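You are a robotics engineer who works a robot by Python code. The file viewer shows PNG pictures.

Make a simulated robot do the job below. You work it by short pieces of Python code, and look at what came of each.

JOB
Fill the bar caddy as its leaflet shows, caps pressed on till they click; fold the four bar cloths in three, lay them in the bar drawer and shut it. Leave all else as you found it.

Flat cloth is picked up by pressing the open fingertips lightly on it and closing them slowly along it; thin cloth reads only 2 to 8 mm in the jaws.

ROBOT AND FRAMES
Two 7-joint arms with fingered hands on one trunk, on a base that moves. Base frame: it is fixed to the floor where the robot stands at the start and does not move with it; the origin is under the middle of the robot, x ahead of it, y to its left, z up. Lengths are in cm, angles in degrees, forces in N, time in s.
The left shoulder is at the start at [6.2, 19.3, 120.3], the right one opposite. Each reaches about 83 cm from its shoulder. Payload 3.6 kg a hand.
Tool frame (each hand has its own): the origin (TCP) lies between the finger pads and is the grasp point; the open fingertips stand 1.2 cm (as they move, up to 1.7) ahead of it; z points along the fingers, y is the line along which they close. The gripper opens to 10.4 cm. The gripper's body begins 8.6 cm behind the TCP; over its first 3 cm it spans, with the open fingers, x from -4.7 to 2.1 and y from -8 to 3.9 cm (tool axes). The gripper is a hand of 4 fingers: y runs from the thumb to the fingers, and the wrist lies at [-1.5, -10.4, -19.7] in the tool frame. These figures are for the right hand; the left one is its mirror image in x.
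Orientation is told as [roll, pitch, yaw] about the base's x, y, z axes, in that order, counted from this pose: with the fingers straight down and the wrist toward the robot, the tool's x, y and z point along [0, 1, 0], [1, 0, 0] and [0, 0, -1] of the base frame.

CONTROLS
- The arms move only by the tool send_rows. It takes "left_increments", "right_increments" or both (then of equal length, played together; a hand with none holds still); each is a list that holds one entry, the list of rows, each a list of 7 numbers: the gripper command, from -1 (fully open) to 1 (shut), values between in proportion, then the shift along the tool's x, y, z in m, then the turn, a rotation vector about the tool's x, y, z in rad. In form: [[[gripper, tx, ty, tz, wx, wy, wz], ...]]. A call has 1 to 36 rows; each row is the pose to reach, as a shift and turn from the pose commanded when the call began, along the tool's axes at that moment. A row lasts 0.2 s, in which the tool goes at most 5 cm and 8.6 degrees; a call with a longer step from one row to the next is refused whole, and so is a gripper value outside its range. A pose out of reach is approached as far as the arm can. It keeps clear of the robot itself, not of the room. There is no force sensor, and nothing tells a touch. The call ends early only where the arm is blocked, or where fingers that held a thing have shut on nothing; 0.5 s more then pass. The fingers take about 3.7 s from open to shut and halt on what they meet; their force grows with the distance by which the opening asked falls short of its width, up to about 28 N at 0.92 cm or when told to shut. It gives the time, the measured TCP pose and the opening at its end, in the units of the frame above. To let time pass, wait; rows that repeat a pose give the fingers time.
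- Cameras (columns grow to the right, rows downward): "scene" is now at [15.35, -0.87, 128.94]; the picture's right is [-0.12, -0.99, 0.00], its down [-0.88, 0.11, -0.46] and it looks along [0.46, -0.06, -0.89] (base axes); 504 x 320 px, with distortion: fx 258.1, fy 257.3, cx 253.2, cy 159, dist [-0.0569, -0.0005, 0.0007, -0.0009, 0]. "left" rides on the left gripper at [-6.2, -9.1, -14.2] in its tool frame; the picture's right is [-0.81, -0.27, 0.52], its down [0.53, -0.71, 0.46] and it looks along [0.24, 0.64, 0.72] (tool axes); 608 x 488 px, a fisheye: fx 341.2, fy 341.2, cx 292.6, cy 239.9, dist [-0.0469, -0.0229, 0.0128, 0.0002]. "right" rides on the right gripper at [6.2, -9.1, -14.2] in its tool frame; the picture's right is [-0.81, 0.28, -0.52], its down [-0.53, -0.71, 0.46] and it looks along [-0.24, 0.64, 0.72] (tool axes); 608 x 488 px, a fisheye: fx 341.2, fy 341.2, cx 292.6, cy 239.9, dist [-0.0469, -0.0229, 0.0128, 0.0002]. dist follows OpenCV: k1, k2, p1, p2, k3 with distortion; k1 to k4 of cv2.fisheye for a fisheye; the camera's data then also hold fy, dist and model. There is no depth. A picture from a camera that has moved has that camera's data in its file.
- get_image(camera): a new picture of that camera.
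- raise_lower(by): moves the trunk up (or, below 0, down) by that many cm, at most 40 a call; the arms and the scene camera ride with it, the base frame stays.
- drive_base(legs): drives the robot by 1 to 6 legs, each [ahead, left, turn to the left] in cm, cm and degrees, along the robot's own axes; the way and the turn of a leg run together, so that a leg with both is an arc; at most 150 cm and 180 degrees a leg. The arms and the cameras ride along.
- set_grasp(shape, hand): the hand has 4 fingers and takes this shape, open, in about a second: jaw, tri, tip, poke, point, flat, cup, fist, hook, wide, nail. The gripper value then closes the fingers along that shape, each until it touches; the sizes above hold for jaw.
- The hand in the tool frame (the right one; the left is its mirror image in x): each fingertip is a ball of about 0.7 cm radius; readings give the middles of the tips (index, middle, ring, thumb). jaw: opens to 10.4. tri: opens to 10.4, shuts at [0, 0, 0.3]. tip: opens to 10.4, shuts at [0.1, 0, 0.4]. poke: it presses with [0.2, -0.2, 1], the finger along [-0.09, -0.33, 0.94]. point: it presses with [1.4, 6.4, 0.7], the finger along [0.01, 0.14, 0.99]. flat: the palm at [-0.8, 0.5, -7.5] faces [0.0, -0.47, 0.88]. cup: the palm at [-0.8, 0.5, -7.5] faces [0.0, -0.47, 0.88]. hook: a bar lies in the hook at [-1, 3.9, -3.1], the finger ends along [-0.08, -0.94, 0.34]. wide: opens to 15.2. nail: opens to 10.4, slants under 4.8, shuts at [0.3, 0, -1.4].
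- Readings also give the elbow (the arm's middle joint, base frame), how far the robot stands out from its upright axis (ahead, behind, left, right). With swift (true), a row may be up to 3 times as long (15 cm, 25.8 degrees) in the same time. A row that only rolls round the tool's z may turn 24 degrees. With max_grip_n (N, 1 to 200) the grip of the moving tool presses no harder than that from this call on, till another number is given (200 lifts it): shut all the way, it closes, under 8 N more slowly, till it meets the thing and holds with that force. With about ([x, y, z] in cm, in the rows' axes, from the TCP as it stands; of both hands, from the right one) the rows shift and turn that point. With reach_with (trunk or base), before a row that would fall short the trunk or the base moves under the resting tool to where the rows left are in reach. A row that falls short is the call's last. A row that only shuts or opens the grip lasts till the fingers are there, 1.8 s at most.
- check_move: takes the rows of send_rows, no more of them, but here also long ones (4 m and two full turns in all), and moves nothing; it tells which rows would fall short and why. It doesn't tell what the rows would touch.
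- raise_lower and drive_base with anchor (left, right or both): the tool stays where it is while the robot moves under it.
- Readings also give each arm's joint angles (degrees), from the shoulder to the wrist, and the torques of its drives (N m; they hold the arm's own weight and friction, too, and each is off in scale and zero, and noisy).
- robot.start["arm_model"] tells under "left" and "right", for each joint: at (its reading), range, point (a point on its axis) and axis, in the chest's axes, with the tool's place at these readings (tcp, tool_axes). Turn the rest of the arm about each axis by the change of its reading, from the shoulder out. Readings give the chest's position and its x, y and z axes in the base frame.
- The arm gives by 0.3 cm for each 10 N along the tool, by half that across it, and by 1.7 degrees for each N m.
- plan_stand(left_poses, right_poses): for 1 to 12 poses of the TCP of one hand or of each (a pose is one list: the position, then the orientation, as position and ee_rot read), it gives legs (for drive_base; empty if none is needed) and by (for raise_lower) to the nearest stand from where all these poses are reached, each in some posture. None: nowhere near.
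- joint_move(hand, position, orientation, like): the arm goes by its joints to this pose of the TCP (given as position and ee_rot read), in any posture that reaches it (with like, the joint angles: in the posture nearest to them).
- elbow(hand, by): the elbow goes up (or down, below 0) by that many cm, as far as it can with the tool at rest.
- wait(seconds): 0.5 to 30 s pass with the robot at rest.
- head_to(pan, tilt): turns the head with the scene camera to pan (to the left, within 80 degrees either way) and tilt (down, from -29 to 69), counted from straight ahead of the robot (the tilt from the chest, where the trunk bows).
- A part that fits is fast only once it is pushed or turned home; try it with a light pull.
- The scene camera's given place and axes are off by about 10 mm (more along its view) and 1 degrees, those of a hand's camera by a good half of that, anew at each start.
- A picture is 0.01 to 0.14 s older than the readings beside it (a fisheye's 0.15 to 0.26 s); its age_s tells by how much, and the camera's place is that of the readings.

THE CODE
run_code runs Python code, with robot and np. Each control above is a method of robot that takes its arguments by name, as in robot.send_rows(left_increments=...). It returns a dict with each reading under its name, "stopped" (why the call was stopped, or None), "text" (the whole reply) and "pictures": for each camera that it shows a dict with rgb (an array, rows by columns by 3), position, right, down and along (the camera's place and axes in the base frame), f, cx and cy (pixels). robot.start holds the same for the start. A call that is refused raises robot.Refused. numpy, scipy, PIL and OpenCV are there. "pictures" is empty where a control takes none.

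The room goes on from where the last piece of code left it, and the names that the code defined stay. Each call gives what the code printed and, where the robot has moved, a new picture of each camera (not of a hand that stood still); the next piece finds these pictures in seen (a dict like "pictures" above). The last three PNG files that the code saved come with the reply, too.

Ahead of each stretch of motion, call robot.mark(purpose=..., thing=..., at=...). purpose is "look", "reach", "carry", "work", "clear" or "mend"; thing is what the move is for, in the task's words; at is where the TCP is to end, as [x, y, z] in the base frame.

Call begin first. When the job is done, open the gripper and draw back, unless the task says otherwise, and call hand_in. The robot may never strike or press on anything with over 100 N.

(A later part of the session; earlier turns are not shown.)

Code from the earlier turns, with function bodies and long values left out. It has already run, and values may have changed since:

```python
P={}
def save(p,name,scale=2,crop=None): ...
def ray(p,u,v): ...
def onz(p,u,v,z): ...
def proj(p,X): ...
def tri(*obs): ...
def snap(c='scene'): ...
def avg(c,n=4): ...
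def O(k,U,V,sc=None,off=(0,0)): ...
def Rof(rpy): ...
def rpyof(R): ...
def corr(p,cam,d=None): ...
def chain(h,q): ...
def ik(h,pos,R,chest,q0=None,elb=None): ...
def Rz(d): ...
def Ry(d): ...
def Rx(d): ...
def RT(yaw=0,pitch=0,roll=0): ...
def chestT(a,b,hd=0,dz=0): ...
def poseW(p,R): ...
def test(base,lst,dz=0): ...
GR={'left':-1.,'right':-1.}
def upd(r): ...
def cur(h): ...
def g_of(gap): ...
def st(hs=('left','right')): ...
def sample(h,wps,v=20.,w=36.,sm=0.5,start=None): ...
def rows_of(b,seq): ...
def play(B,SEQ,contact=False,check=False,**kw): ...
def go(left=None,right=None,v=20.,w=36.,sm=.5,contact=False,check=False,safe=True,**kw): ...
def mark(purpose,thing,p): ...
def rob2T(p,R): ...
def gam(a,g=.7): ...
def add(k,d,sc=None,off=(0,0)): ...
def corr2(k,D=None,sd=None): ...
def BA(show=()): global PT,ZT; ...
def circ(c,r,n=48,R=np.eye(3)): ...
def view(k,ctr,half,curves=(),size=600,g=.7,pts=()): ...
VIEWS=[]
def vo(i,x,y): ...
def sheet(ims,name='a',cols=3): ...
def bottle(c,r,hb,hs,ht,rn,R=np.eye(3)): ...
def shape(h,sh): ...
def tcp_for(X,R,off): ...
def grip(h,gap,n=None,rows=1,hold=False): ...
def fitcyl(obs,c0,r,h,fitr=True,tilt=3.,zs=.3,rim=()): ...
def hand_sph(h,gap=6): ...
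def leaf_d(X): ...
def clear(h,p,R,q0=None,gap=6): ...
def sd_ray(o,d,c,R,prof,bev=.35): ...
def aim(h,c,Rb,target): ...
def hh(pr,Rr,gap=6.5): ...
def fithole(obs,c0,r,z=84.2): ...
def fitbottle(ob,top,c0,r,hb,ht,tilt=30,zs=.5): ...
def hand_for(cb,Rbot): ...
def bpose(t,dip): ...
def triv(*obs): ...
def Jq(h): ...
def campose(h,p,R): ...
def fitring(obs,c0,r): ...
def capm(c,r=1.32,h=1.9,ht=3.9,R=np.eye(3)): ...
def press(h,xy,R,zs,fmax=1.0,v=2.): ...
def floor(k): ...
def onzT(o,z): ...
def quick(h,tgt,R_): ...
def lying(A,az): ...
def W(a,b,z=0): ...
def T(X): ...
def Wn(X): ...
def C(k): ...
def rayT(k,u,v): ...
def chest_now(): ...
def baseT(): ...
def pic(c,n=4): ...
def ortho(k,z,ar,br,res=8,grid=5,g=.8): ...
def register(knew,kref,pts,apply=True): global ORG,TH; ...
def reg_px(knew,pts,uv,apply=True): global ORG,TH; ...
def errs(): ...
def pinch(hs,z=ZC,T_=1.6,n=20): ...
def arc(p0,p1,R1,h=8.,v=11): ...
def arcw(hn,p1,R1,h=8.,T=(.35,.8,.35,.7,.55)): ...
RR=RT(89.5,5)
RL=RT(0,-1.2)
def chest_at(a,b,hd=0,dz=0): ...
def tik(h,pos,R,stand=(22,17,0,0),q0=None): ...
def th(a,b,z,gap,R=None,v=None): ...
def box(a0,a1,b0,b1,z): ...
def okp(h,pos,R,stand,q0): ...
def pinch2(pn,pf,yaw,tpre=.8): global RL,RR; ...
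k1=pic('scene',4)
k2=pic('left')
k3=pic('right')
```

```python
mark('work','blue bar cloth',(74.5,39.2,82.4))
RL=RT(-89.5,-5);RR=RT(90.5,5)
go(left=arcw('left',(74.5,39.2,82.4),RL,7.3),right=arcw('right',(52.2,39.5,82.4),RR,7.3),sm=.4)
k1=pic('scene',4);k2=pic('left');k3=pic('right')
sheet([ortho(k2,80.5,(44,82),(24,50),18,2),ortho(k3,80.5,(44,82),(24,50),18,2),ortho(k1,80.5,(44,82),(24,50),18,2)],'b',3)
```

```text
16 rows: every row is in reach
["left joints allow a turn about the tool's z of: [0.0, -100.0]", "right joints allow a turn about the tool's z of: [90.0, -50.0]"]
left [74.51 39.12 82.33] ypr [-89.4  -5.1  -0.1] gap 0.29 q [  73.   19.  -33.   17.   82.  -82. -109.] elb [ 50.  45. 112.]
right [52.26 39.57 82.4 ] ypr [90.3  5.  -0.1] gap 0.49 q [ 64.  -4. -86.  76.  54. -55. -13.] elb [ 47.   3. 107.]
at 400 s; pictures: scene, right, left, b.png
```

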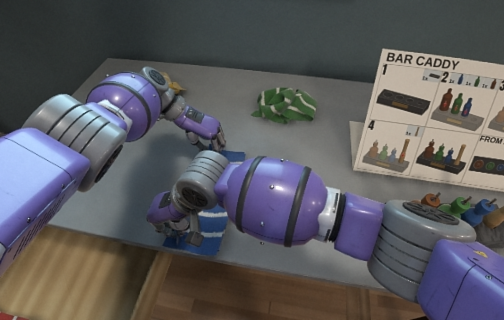

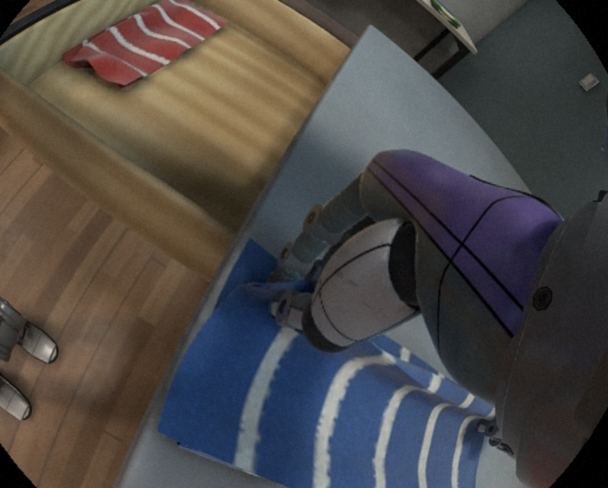

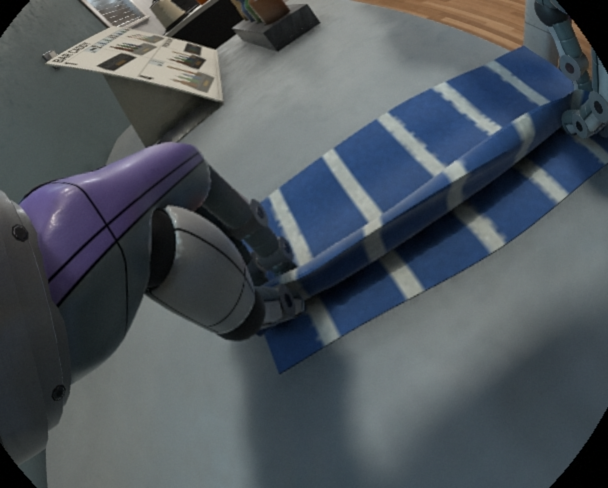

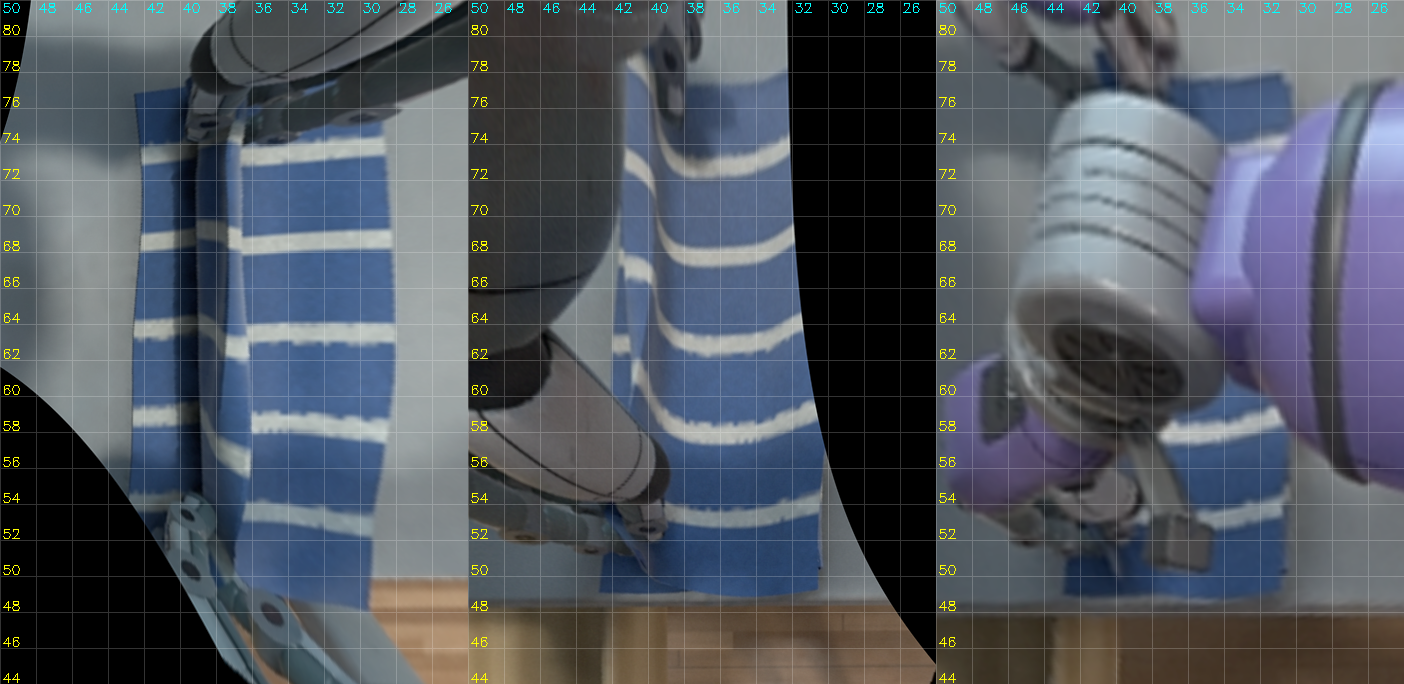

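```python
mark('carry','folded blue bar cloth',(69.5,39.2,82.4))
r=upd(robot.drive_base(legs=[[-5,0,0]]));print(r['stopped'],baseT());st()
k1=pic('scene',4);k2=pic('left');k3=pic('right')
sheet([ortho(k2,80.5,(40,78),(24,50),18,2),ortho(k3,80.5,(40,78),(24,50),18,2),ortho(k1,80.5,(40,78),(24,50),18,2)],'b',3)
```

```text
None (array([15.35, 17.77]), np.float64(0.01979469755874419))
left [69.68 39.22 82.32] ypr [-89.4  -5.   -0.2] gap 0.19 q [  73.   19.  -33.   17.   81.  -82. -109.] elb [ 45.  45. 113.]
right [47.48 39.49 82.37] ypr [90.3  4.9 -0.1] gap 0.49 q [ 64.  -4. -86.  77.  54. -55. -13.] elb [ 42.   3. 106.]
at 403 s; pictures: scene, right, left, b.png
```

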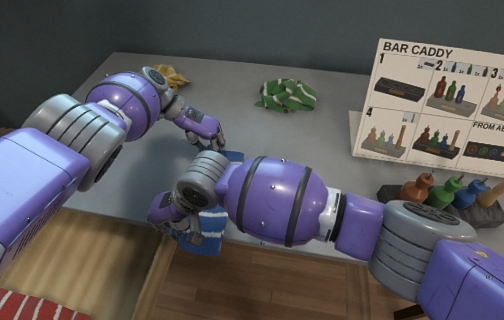

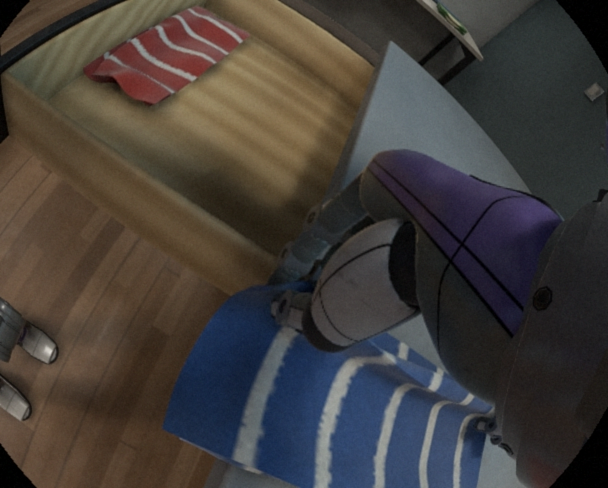

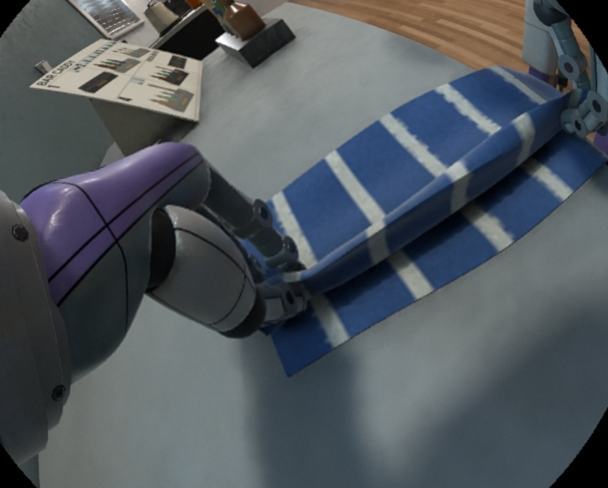

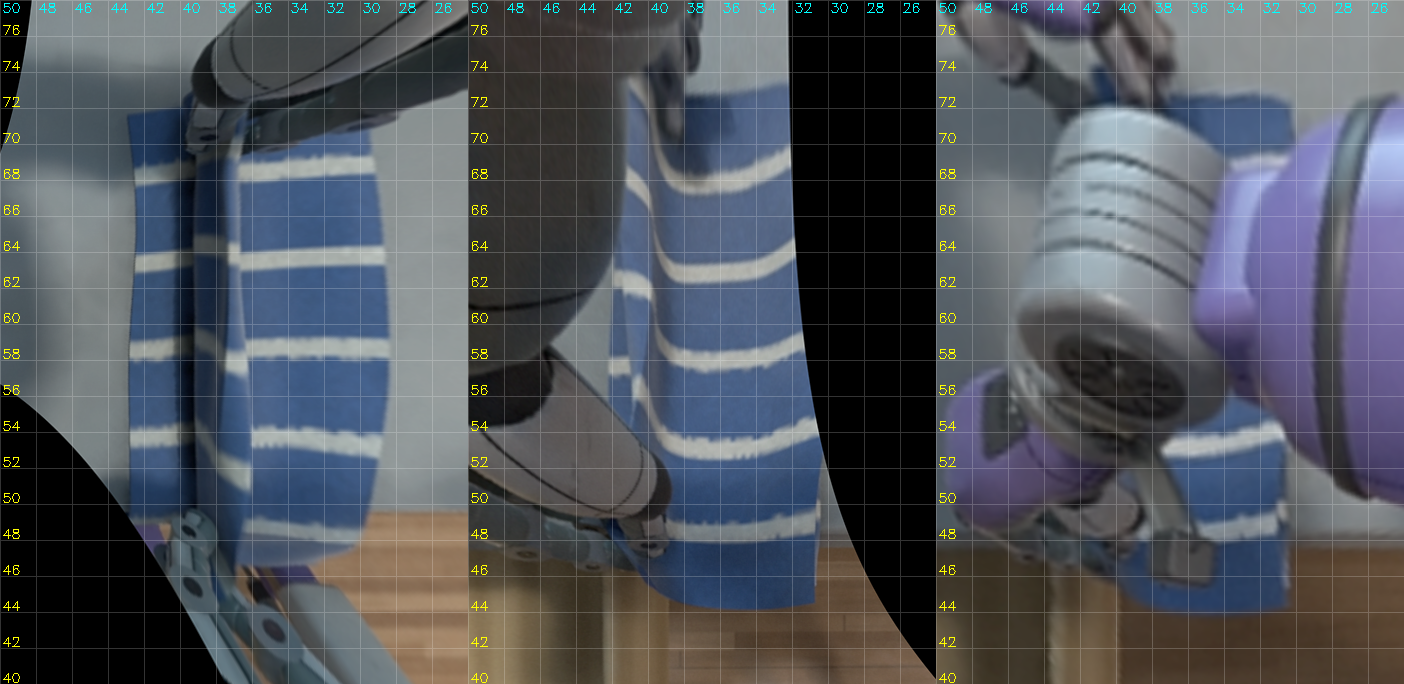

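```python
mark('reach','folded blue bar cloth',(42,36,81))
Lw=[((69.7,41.9,82.3),None,5.2),((69.4,41.9,86.5),None,6.0,10),((54,41,89),RT(-35,-25),7.5),((42,36.3,82),RT(4,-60),9)]
Rw=[((47.5,42.1,82.4),None,5.2),((47.5,41.9,86.5),None,6.0,10),((51,14,90),RT(80,0),6.7,24)]
go(left=Lw,right=Rw,w=40)
k1=pic('scene',4);k2=pic('left');k3=pic('right')
VIEWS.clear()
sheet([view(k1,(50,36,80),50,size=640),view(k2,(47,36,79),130,size=640),view(k3,(48,34,79),60,size=640)],'c',3)
```

```text
28 rows: left hand would fall short: row 6, 7, 8, 9, 10, 26, 27, 28 (row 6: the arm is stretched; short by 0.4 cm and 0.0 degrees; another posture of the arm reaches the last pose; with reach_with the robot looks for a place from which the rows are in reach)
Traceback (most recent call last):
  File "code149", line 5, in <module>
    go(left=Lw,right=Rw,w=40)
    ~~^^^^^^^^^^^^^^^^^^^^^^^
  File "code12", line 67, in go
    if safe and not play(dict(B),dict(SEQ),check=True): raise RuntimeError('not in reach')
                                                        ^^^^^^^^^^^^^^^^^^^^^^^^^^^^^^^^^^
RuntimeError: not in reach
at 403 s; pictures: scene
```

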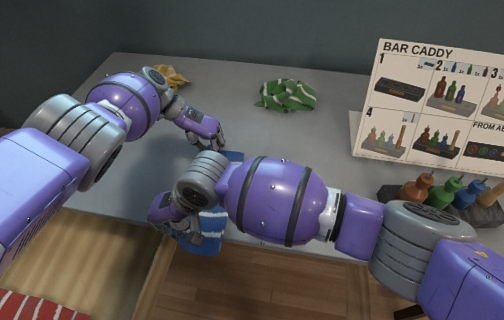

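```python
base=[((69.6,41.7,82.3),RT(-84,0),5.2),((68.8,41.7,86.5),RT(-78,0),6.0,10)]
for via in([((54,41,89),RT(-35,-25),7.5)],[((56,39,88),RT(0,-5),7.5)],[((54,39,88),RT(0,-25),7.5)],[((52,40,88),RT(-25,-45),7.5)],[((56,39,88),RT(0,-5),7.5),((46,37,86),RT(0,-30),8)]):
    print(via[0][0]);go(left=base+via+[((42,36.3,82),RT(4,-60),9)],w=40,check=True)
```

```text
(54, 41, 89)
27 rows: every row is in reach
(56, 39, 88)
31 rows: left hand would fall short: row 22 (row 22: the arm would meet the other arm; short by 1.4 cm and 7.0 degrees; another posture of the arm reaches the last pose; with reach_with the robot looks for a place from which the rows are in reach)
(54, 39, 88)
29 rows: every row is in reach
(52, 40, 88)
27 rows: left hand would fall short: row 25, 26, 27 (row 25: the arm would meet the robot's body; short by 0.4 cm and 1.0 degrees; another posture of the arm reaches the last pose; with reach_with the robot looks for a place from which the rows are in reach)
(56, 39, 88)
31 rows: left hand would fall short: row 22 (row 22: the arm would meet the other arm; short by 1.5 cm and 7.0 degrees; another posture of the arm reaches the last pose; with reach_with the robot looks for a place from which the rows are in reach)
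at 403 s; pictures: scene
```

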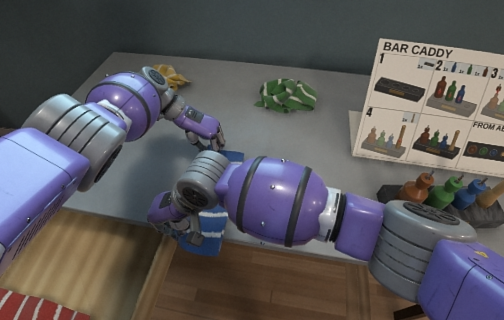

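```python
Lw=base+[((55,39,88),RT(0,-25),7.5),((43,36.3,82.5),RT(4,-58),9)]
go(left=Lw,right=Rw,w=40)
k1=pic('scene',4);k2=pic('left');k3=pic('right')
VIEWS.clear()
sheet([view(k1,(50,36,80),50,size=640),view(k2,(47,36,79),130,size=640),view(k3,(48,34,79),60,size=640)],'c',3)
```

```text
29 rows: every row is in reach
["left joints allow a turn about the tool's z of: [230.0, 0.0]", "right joints allow a turn about the tool's z of: [100.0, -180.0]"]
left [42.9  36.33 82.56] ypr [  4.3 -57.9  -0.2] gap 9.14 q [-29.  -2.   1. 100.   4.  40.  -4.] elb [ -1.  36. 103.]
right [50.92 14.04 90.04] ypr [80.   0.   0.2] gap 6.6 q [ 69.  46. -79. 116.  69. -50. -15.] elb [ 38. -22. 113.]
at 409 s; pictures: scene, right, left, c.png
```

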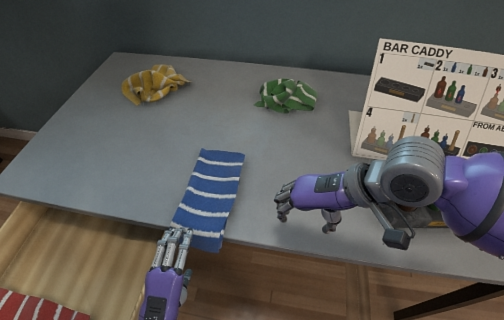

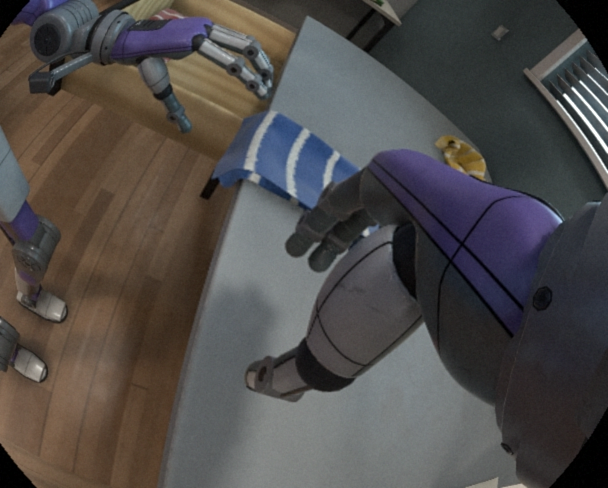

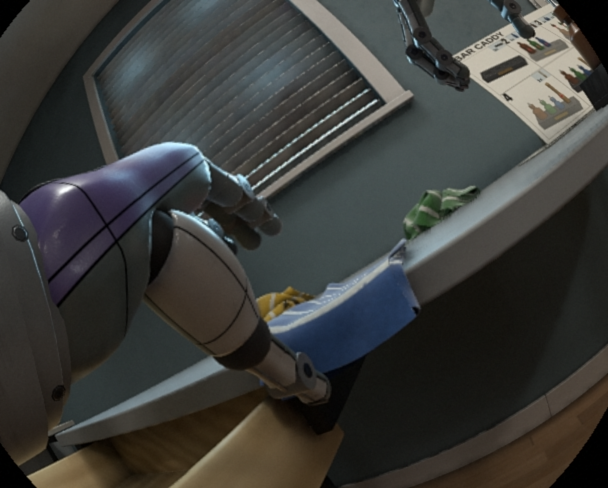

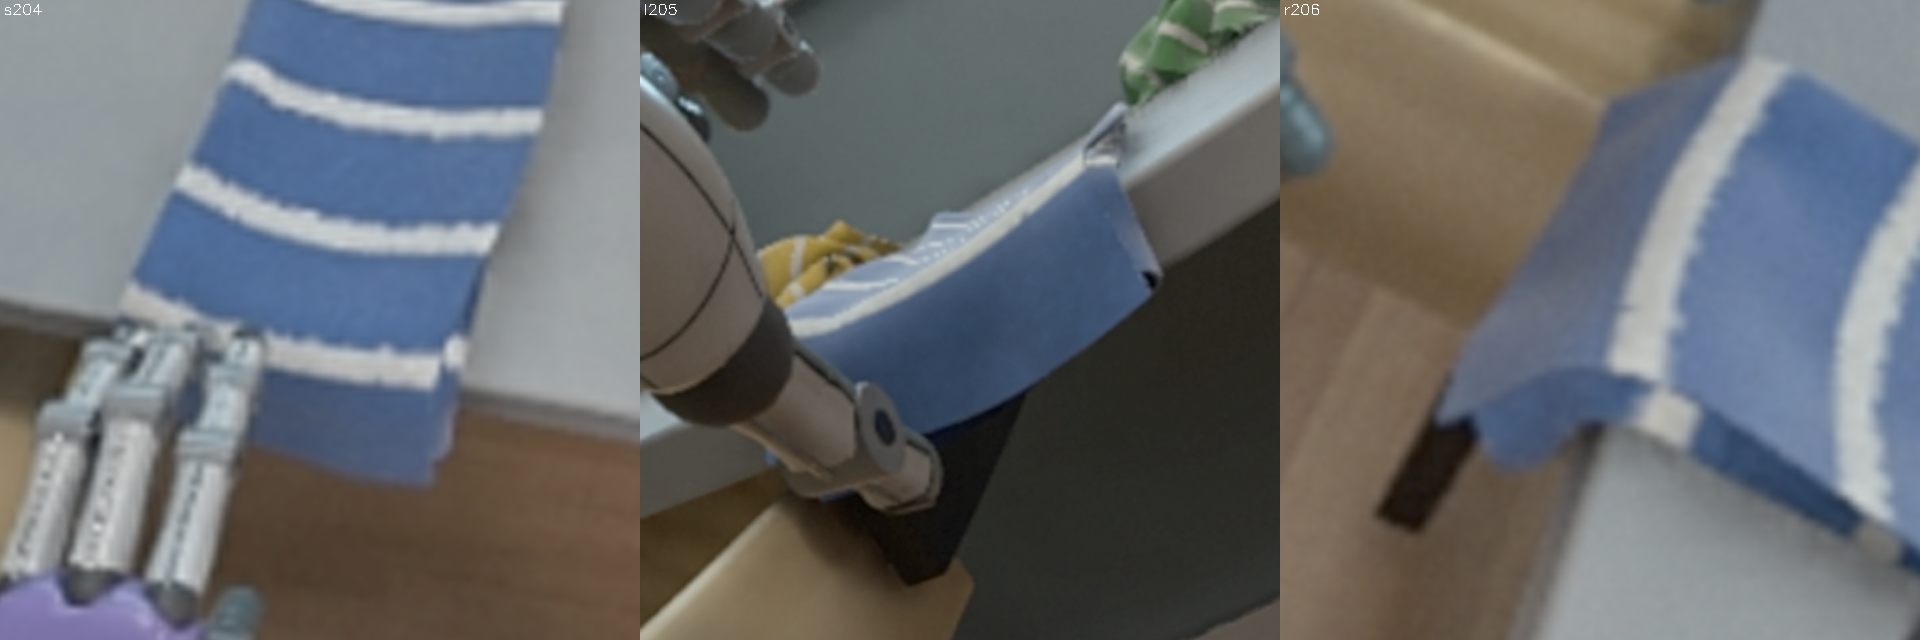

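```python
print('corner',triv(vo(0,431,486),vo(1,1140-640,272),vo(2,1440-1280,420)))
print('loop',triv(vo(0,450,450),vo(1,1160-640,280),vo(2,1515-1280,468)))
for nm,o in(('mid top',vo(1,930-640,433)),('mid bot',vo(1,935-640,447))):
    p,d=rayT(*o)
    for a in(45,46,47,48): print(nm,p+d*(a-p[0])/d[0])
save(ortho(k1,81,(40,78),(24,50),18,2),'a')
```

```text
corner (array([45.8 , 30.99, 77.8 ]), [0.15, 0.3, 0.31])
loop (array([47.49, 30.93, 77.16]), [0.3, 0.15, 0.26])
mid top [45.   37.49 77.08]
mid top [46.   37.95 76.81]
mid top [47.   38.42 76.55]
mid top [48.   38.88 76.29]
mid bot [45.   37.57 76.68]
mid bot [46.   38.04 76.4 ]
mid bot [47.   38.51 76.11]
mid bot [48.   38.98 75.83]
at 409 s; pictures: a.png
```

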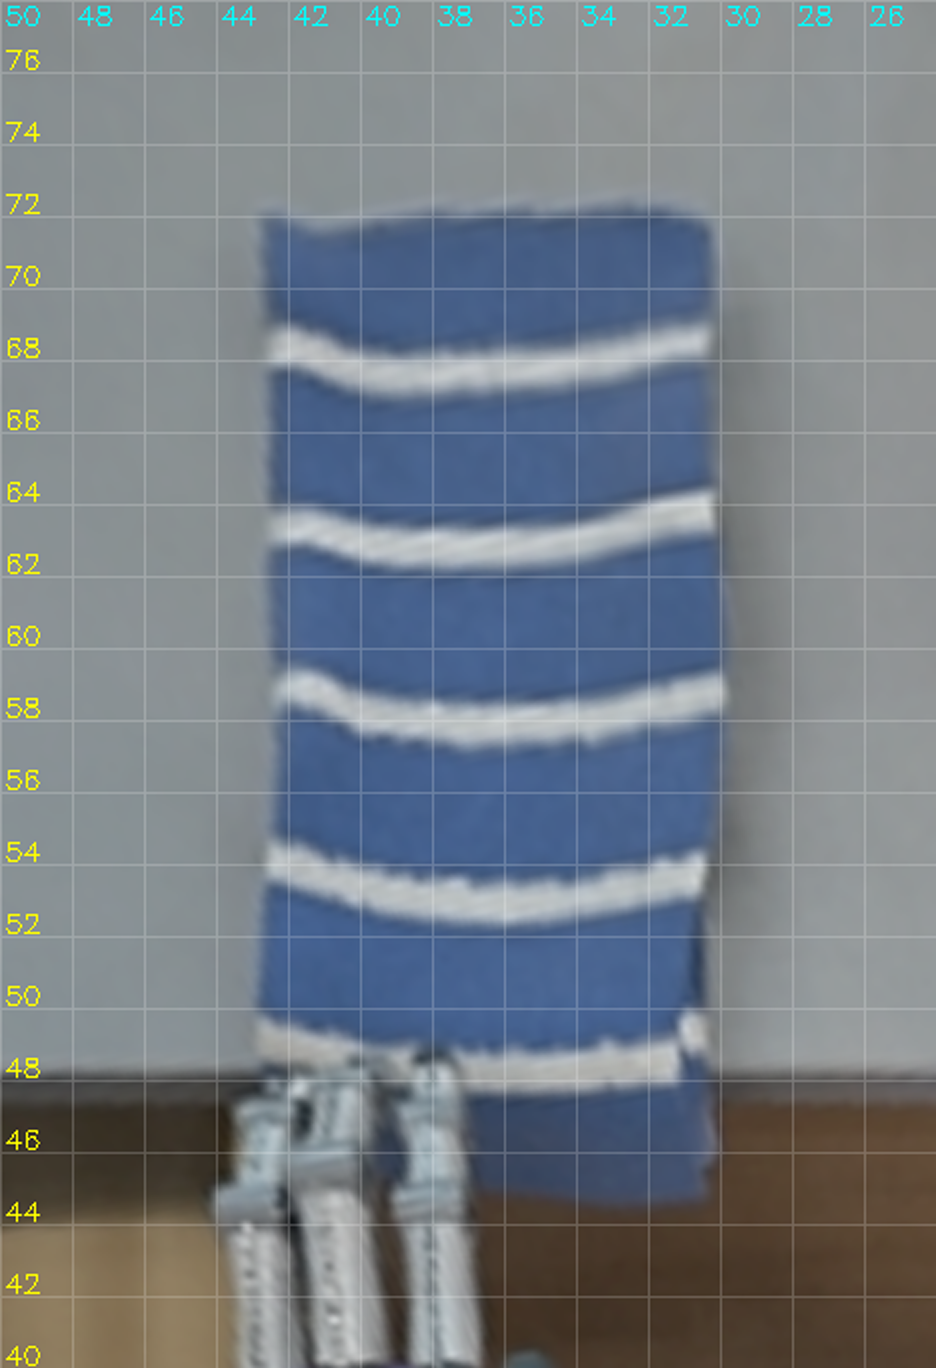

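```python
RE=RT(4,-62);B_=36.0
SC=[th(43.8,B_-.3,74.6,8.4,v=10),th(48.7,B_,74.2,8,v=8),th(48.5,B_,75.5,6.4,v=5),th(47.3,B_,76.6,5,v=5),th(46.7,B_,78.0,3.2,v=5)]
CL=[((46.8,B_,80.2),None,0,None,1.1)]
def carry(a,zf=66.,b1=84.):
    return [((44,38,88),RT(10,-64),None,14),((40,52,99),RT(45,-66),None,20),((a+2,72,101),RT(80,-62),None,22),((a,b1,zf+29),RT(90,-55),None,14)]
def lay(a,zf=66.,b1=84.):
    return [((a,b1+.6,zf+25.3),RT(90,-52),None,10),((a,b1-3.5,zf+22),RT(90,-48),None,10),((a,b1-13,zf+12),RT(90,-33),None,12),((a,b1-22,zf+3),RT(90,-22),None,10)]
go(left=SC+CL,check=True);go(left=SC+CL+carry(37.5),check=True);go(left=SC+CL+carry(37.5)+lay(37.5),check=True)
```

```text
23 rows: every row is in reach
40 rows: every row is in reach
57 rows: every row is in reach
at 409 s; pictures: scene
```

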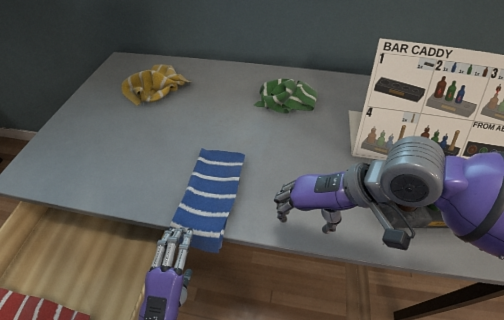

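```python
go(left=SC+CL,sm=.3,max_grip_n=15)
k2=pic('left');k3=pic('right')
sheet([view(k2,(310,310),130),view(k3,(47,35,80),70)],'b',2)
```

```text
22 rows: every row is in reach
["left joints allow a turn about the tool's z of: [280.0, 0.0]"]
left [46.87 36.   80.25] ypr [  3.4 -62.3   0.4] gap 0.58 q [-19.  -1.   1.  88.   3.  47.  -4.] elb [  3.  36. 100.]
at 414 s; pictures: scene, left, b.png
```

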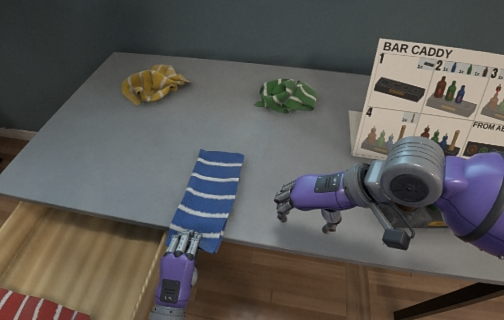

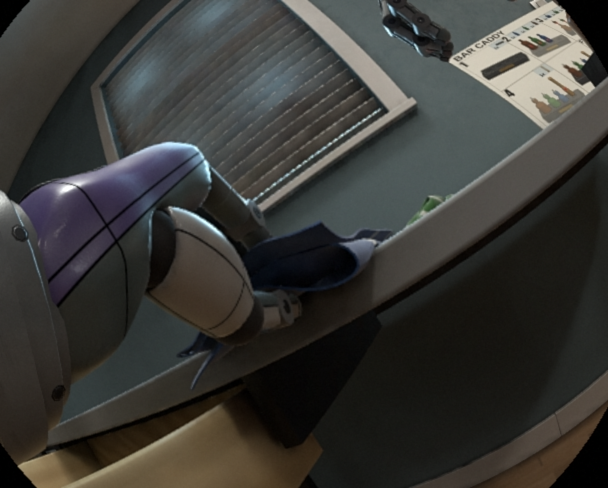

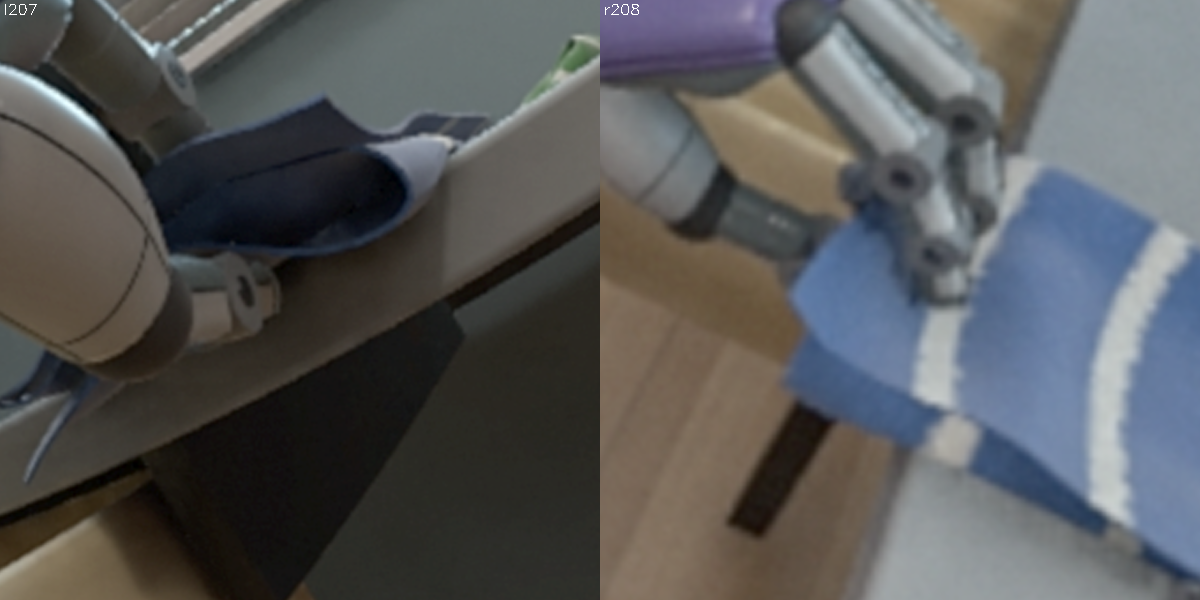

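```python
mark('carry','folded blue bar cloth',(37.5,62,69))
cw=carry(37.5);cw[1]=((38,52,100),RT(45,-66),None,20);cw[2]=((37.5,72,102),RT(80,-62),None,22)
go(left=cw)
k1=pic('scene');k2=pic('left');k3=pic('right')
sheet([view(k2,(330,330),170),view(k3,(37.5,85,72),80,curves=[box(31,44,86,86.1,70)])],'b',2)
```

```text
21 rows: every row is in reach
["left joints allow a turn about the tool's z of: [90.0, -310.0]"]
left [37.45 83.96 94.89] ypr [ 89.9 -55.    0. ] gap 0.07 q [ -6.  20.  31. 102. 117.  66. -90.] elb [ 10.  49. 100.]
at 419 s; pictures: scene, left, b.png
```

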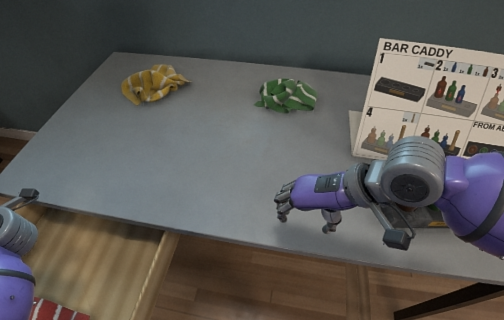

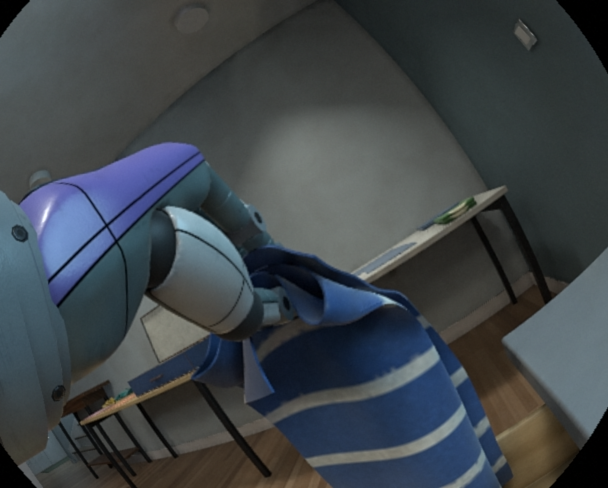

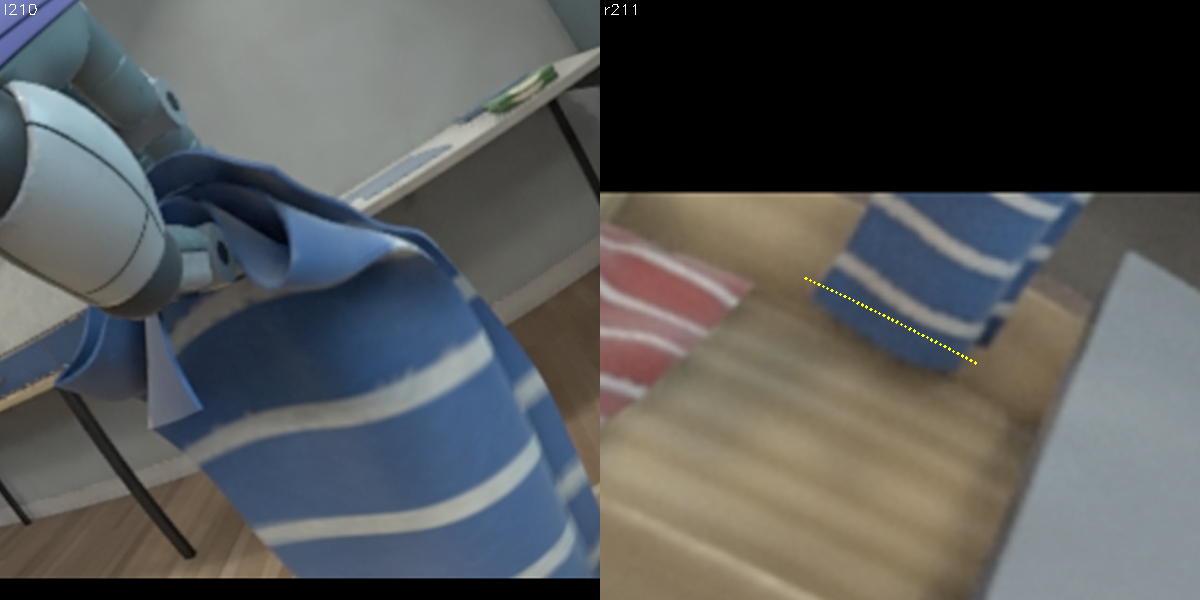

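```python
go(left=lay(37.5))
k2=pic('left');k3=pic('right');ims=[view(k2,(380,280),200),view(k3,(37.5,72,67),90,curves=[box(31,44,58.5,86.5,66.5)])]
mark('clear','folded blue bar cloth',(40,60,90))
def letgo(a,b=62.,zf=66.):
    return [((a,b-1.5,zf+3),RT(90,-20),2.6),((a,b-4.5,zf+4),RT(90,-12),3.6,7),((a,b-5,zf+10),RT(88,-10),5,12)]
go(left=letgo(37.5)+[((40,60,90),RT(60,-10),6.7,20)])
k1=pic('scene');k2=pic('left');k3=pic('right');ims+=[view(k3,(30,72,67),100)]
sheet(ims,'b',3)
```

```text
20 rows: every row is in reach
["left joints allow a turn about the tool's z of: [130.0, -240.0]"]
left [37.53 62.03 69.02] ypr [ 89.9 -21.8   0.2] gap 0.07 q [ -4.  13.   1.  87. 132.  77. -70.] elb [11. 44. 98.]
16 rows: left hand would fall short: row 15, 16 (row 15: the arm would meet the robot's body; short by 0.4 cm and 1.0 degrees; another posture of the arm reaches the last pose; with reach_with the robot looks for a place from which the rows are in reach)
Traceback (most recent call last):
  File "code156", line 7, in <module>
    go(left=letgo(37.5)+[((40,60,90),RT(60,-10),6.7,20)])
    ~~^^^^^^^^^^^^^^^^^^^^^^^^^^^^^^^^^^^^^^^^^^^^^^^^^^^
  File "code12", line 67, in go
    if safe and not play(dict(B),dict(SEQ),check=True): raise RuntimeError('not in reach')
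                                                        ^^^^^^^^^^^^^^^^^^^^^^^^^^^^^^^^^^
RuntimeError: not in reach
at 426 s; pictures: scene, left
```

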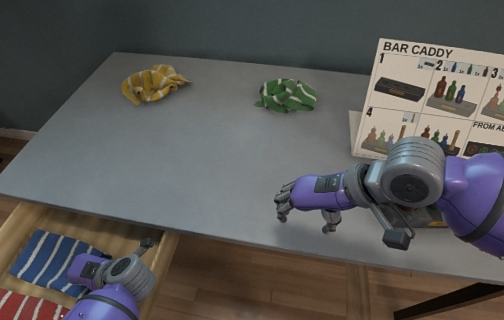

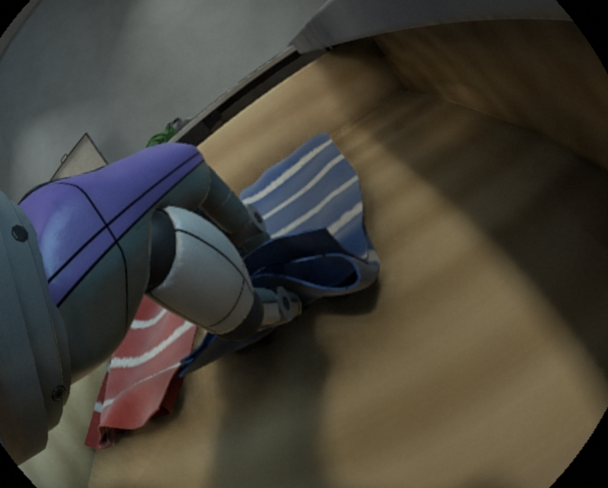

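```python
for end in([((41,63,86),RT(60,-10),6.7,20)],[((42,64,86),RT(70,-25),6.7,20)],[((40,62,83),RT(80,-15),6.7,20)]):
    if go(left=letgo(37.5)+end,check=True): break
go(left=letgo(37.5)+end,safe=False)
k1=pic('scene',8);k2=pic('left',8);k3=pic('right',8);ims+=[view(k3,(30,72,67),100)]
sheet(ims,'b',3)
```

```text
16 rows: left hand would fall short: row 15, 16 (row 15: joint 5 at its end (1 is at the shoulder); short by 0.7 cm and 2.0 degrees; another posture of the arm reaches the last pose; with reach_with the robot looks for a place from which the rows are in reach)
16 rows: every row is in reach
["left joints allow a turn about the tool's z of: [80.0, -290.0]"]
left [41.99 63.91 86.08] ypr [ 69.9 -25.4  -0. ] gap 6.48 q [-18.  27.   7. 123. 144.  80. -94.] elb [  6.  51. 102.]
at 429 s; pictures: scene, left, b.png
```

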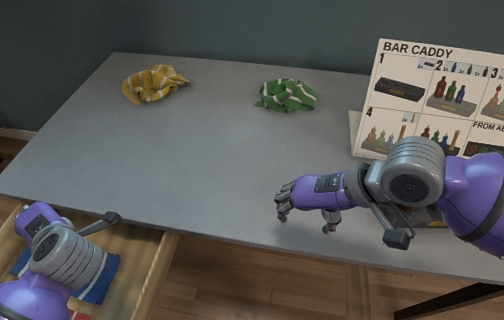

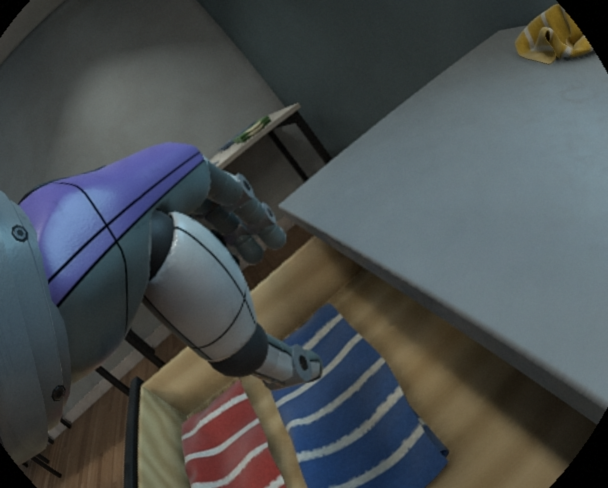

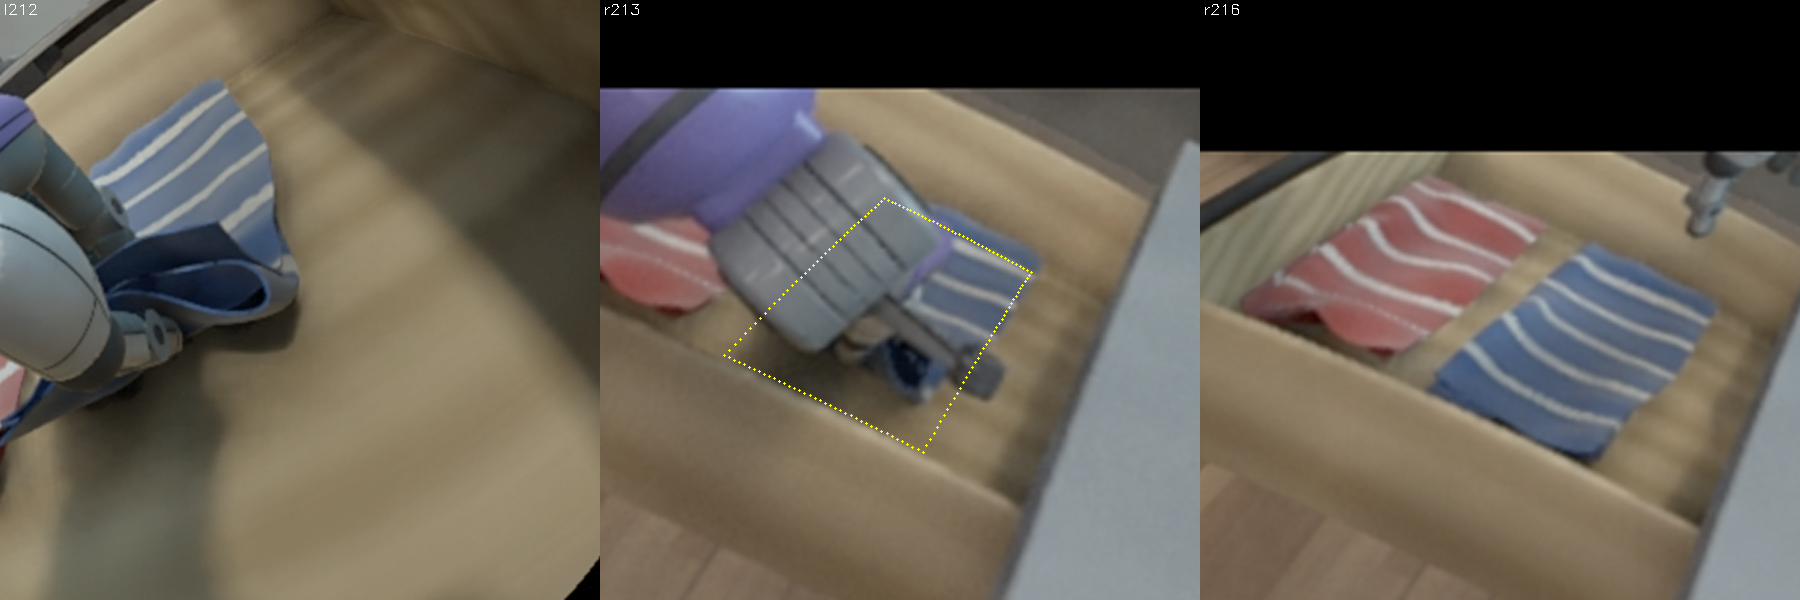

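```python
VIEWS.clear()
G=(101,22,82)
sheet([view(k1,G,42,size=640),view('s157',G,46,size=640),view('l158',G,75,size=640),view('l149',G,85,size=640),view('l192',G,85,size=640),view('l168',G,55,size=640)],'c',3)
Y=(99,71,82)
sheet([view(k1,Y,45,size=640),view('s157',Y,50,size=640),view('s178',Y,42,size=640),view('l185',Y,55,size=640),view('r169',Y,45,size=640),view('r153',Y,45,size=640)],'a',3)
```

```text
Traceback (most recent call last):
  File "code158", line 4, in <module>
    sheet([view(k1,G,42,size=640),view('s157',G,46,size=640),view('l158',G,75,size=640),view('l149',G,85,size=640),view('l192',G,85,size=640),view('l168',G,55,size=640)],'c',3)
                                                                                                                   ~~~~^^^^^^^^^^^^^^^^^^^^^^
  File "code17", line 6, in view
    p=C(k);uv=proj(p,Wn(ctr))[0] if len(ctr)==3 else np.array(ctr,float)
  File "code79", line 6, in C
    q=corr2(k)
  File "code16", line 14, in corr2
    q=corr(P[k],CAM[k],None if D is None else D[CAM[k]])
           ~^^^
KeyError: 'l192'
at 429 s; pictures: none, as the robot has not moved
```

```python
print(list(P)[-40:])
VIEWS.clear()
sheet([view(k1,G,42,size=640),view('s157',G,46,size=640),view('l158',G,75,size=640),view('l149',G,85,size=640),view('l190',G,85,size=640),view('l168',G,55,size=640)],'c',3)
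Y=(99,71,82)
sheet([view(k1,Y,45,size=640),view('s157',Y,50,size=640),view('s178',Y,42,size=640),view('l185',Y,55,size=640),view('r169',Y,45,size=640),view('r153',Y,45,size=640)],'a',3)
```

```text
['r177', 's178', 's179', 'l180', 'r181', 'r182', 'l183', 'r184', 'l185', 'r186', 'l187', 's188', 's189', 'l190', 'r191', 's192', 'l193', 'r194', 's195', 'l196', 'r197', 's198', 'l199', 'r200', 's201', 'l202', 'r203', 's204', 'l205', 'r206', 'l207', 'r208', 's209', 'l210', 'r211', 'l212', 'r213', 's214', 'l215', 'r216']
at 429 s; pictures: c.png, a.png
```

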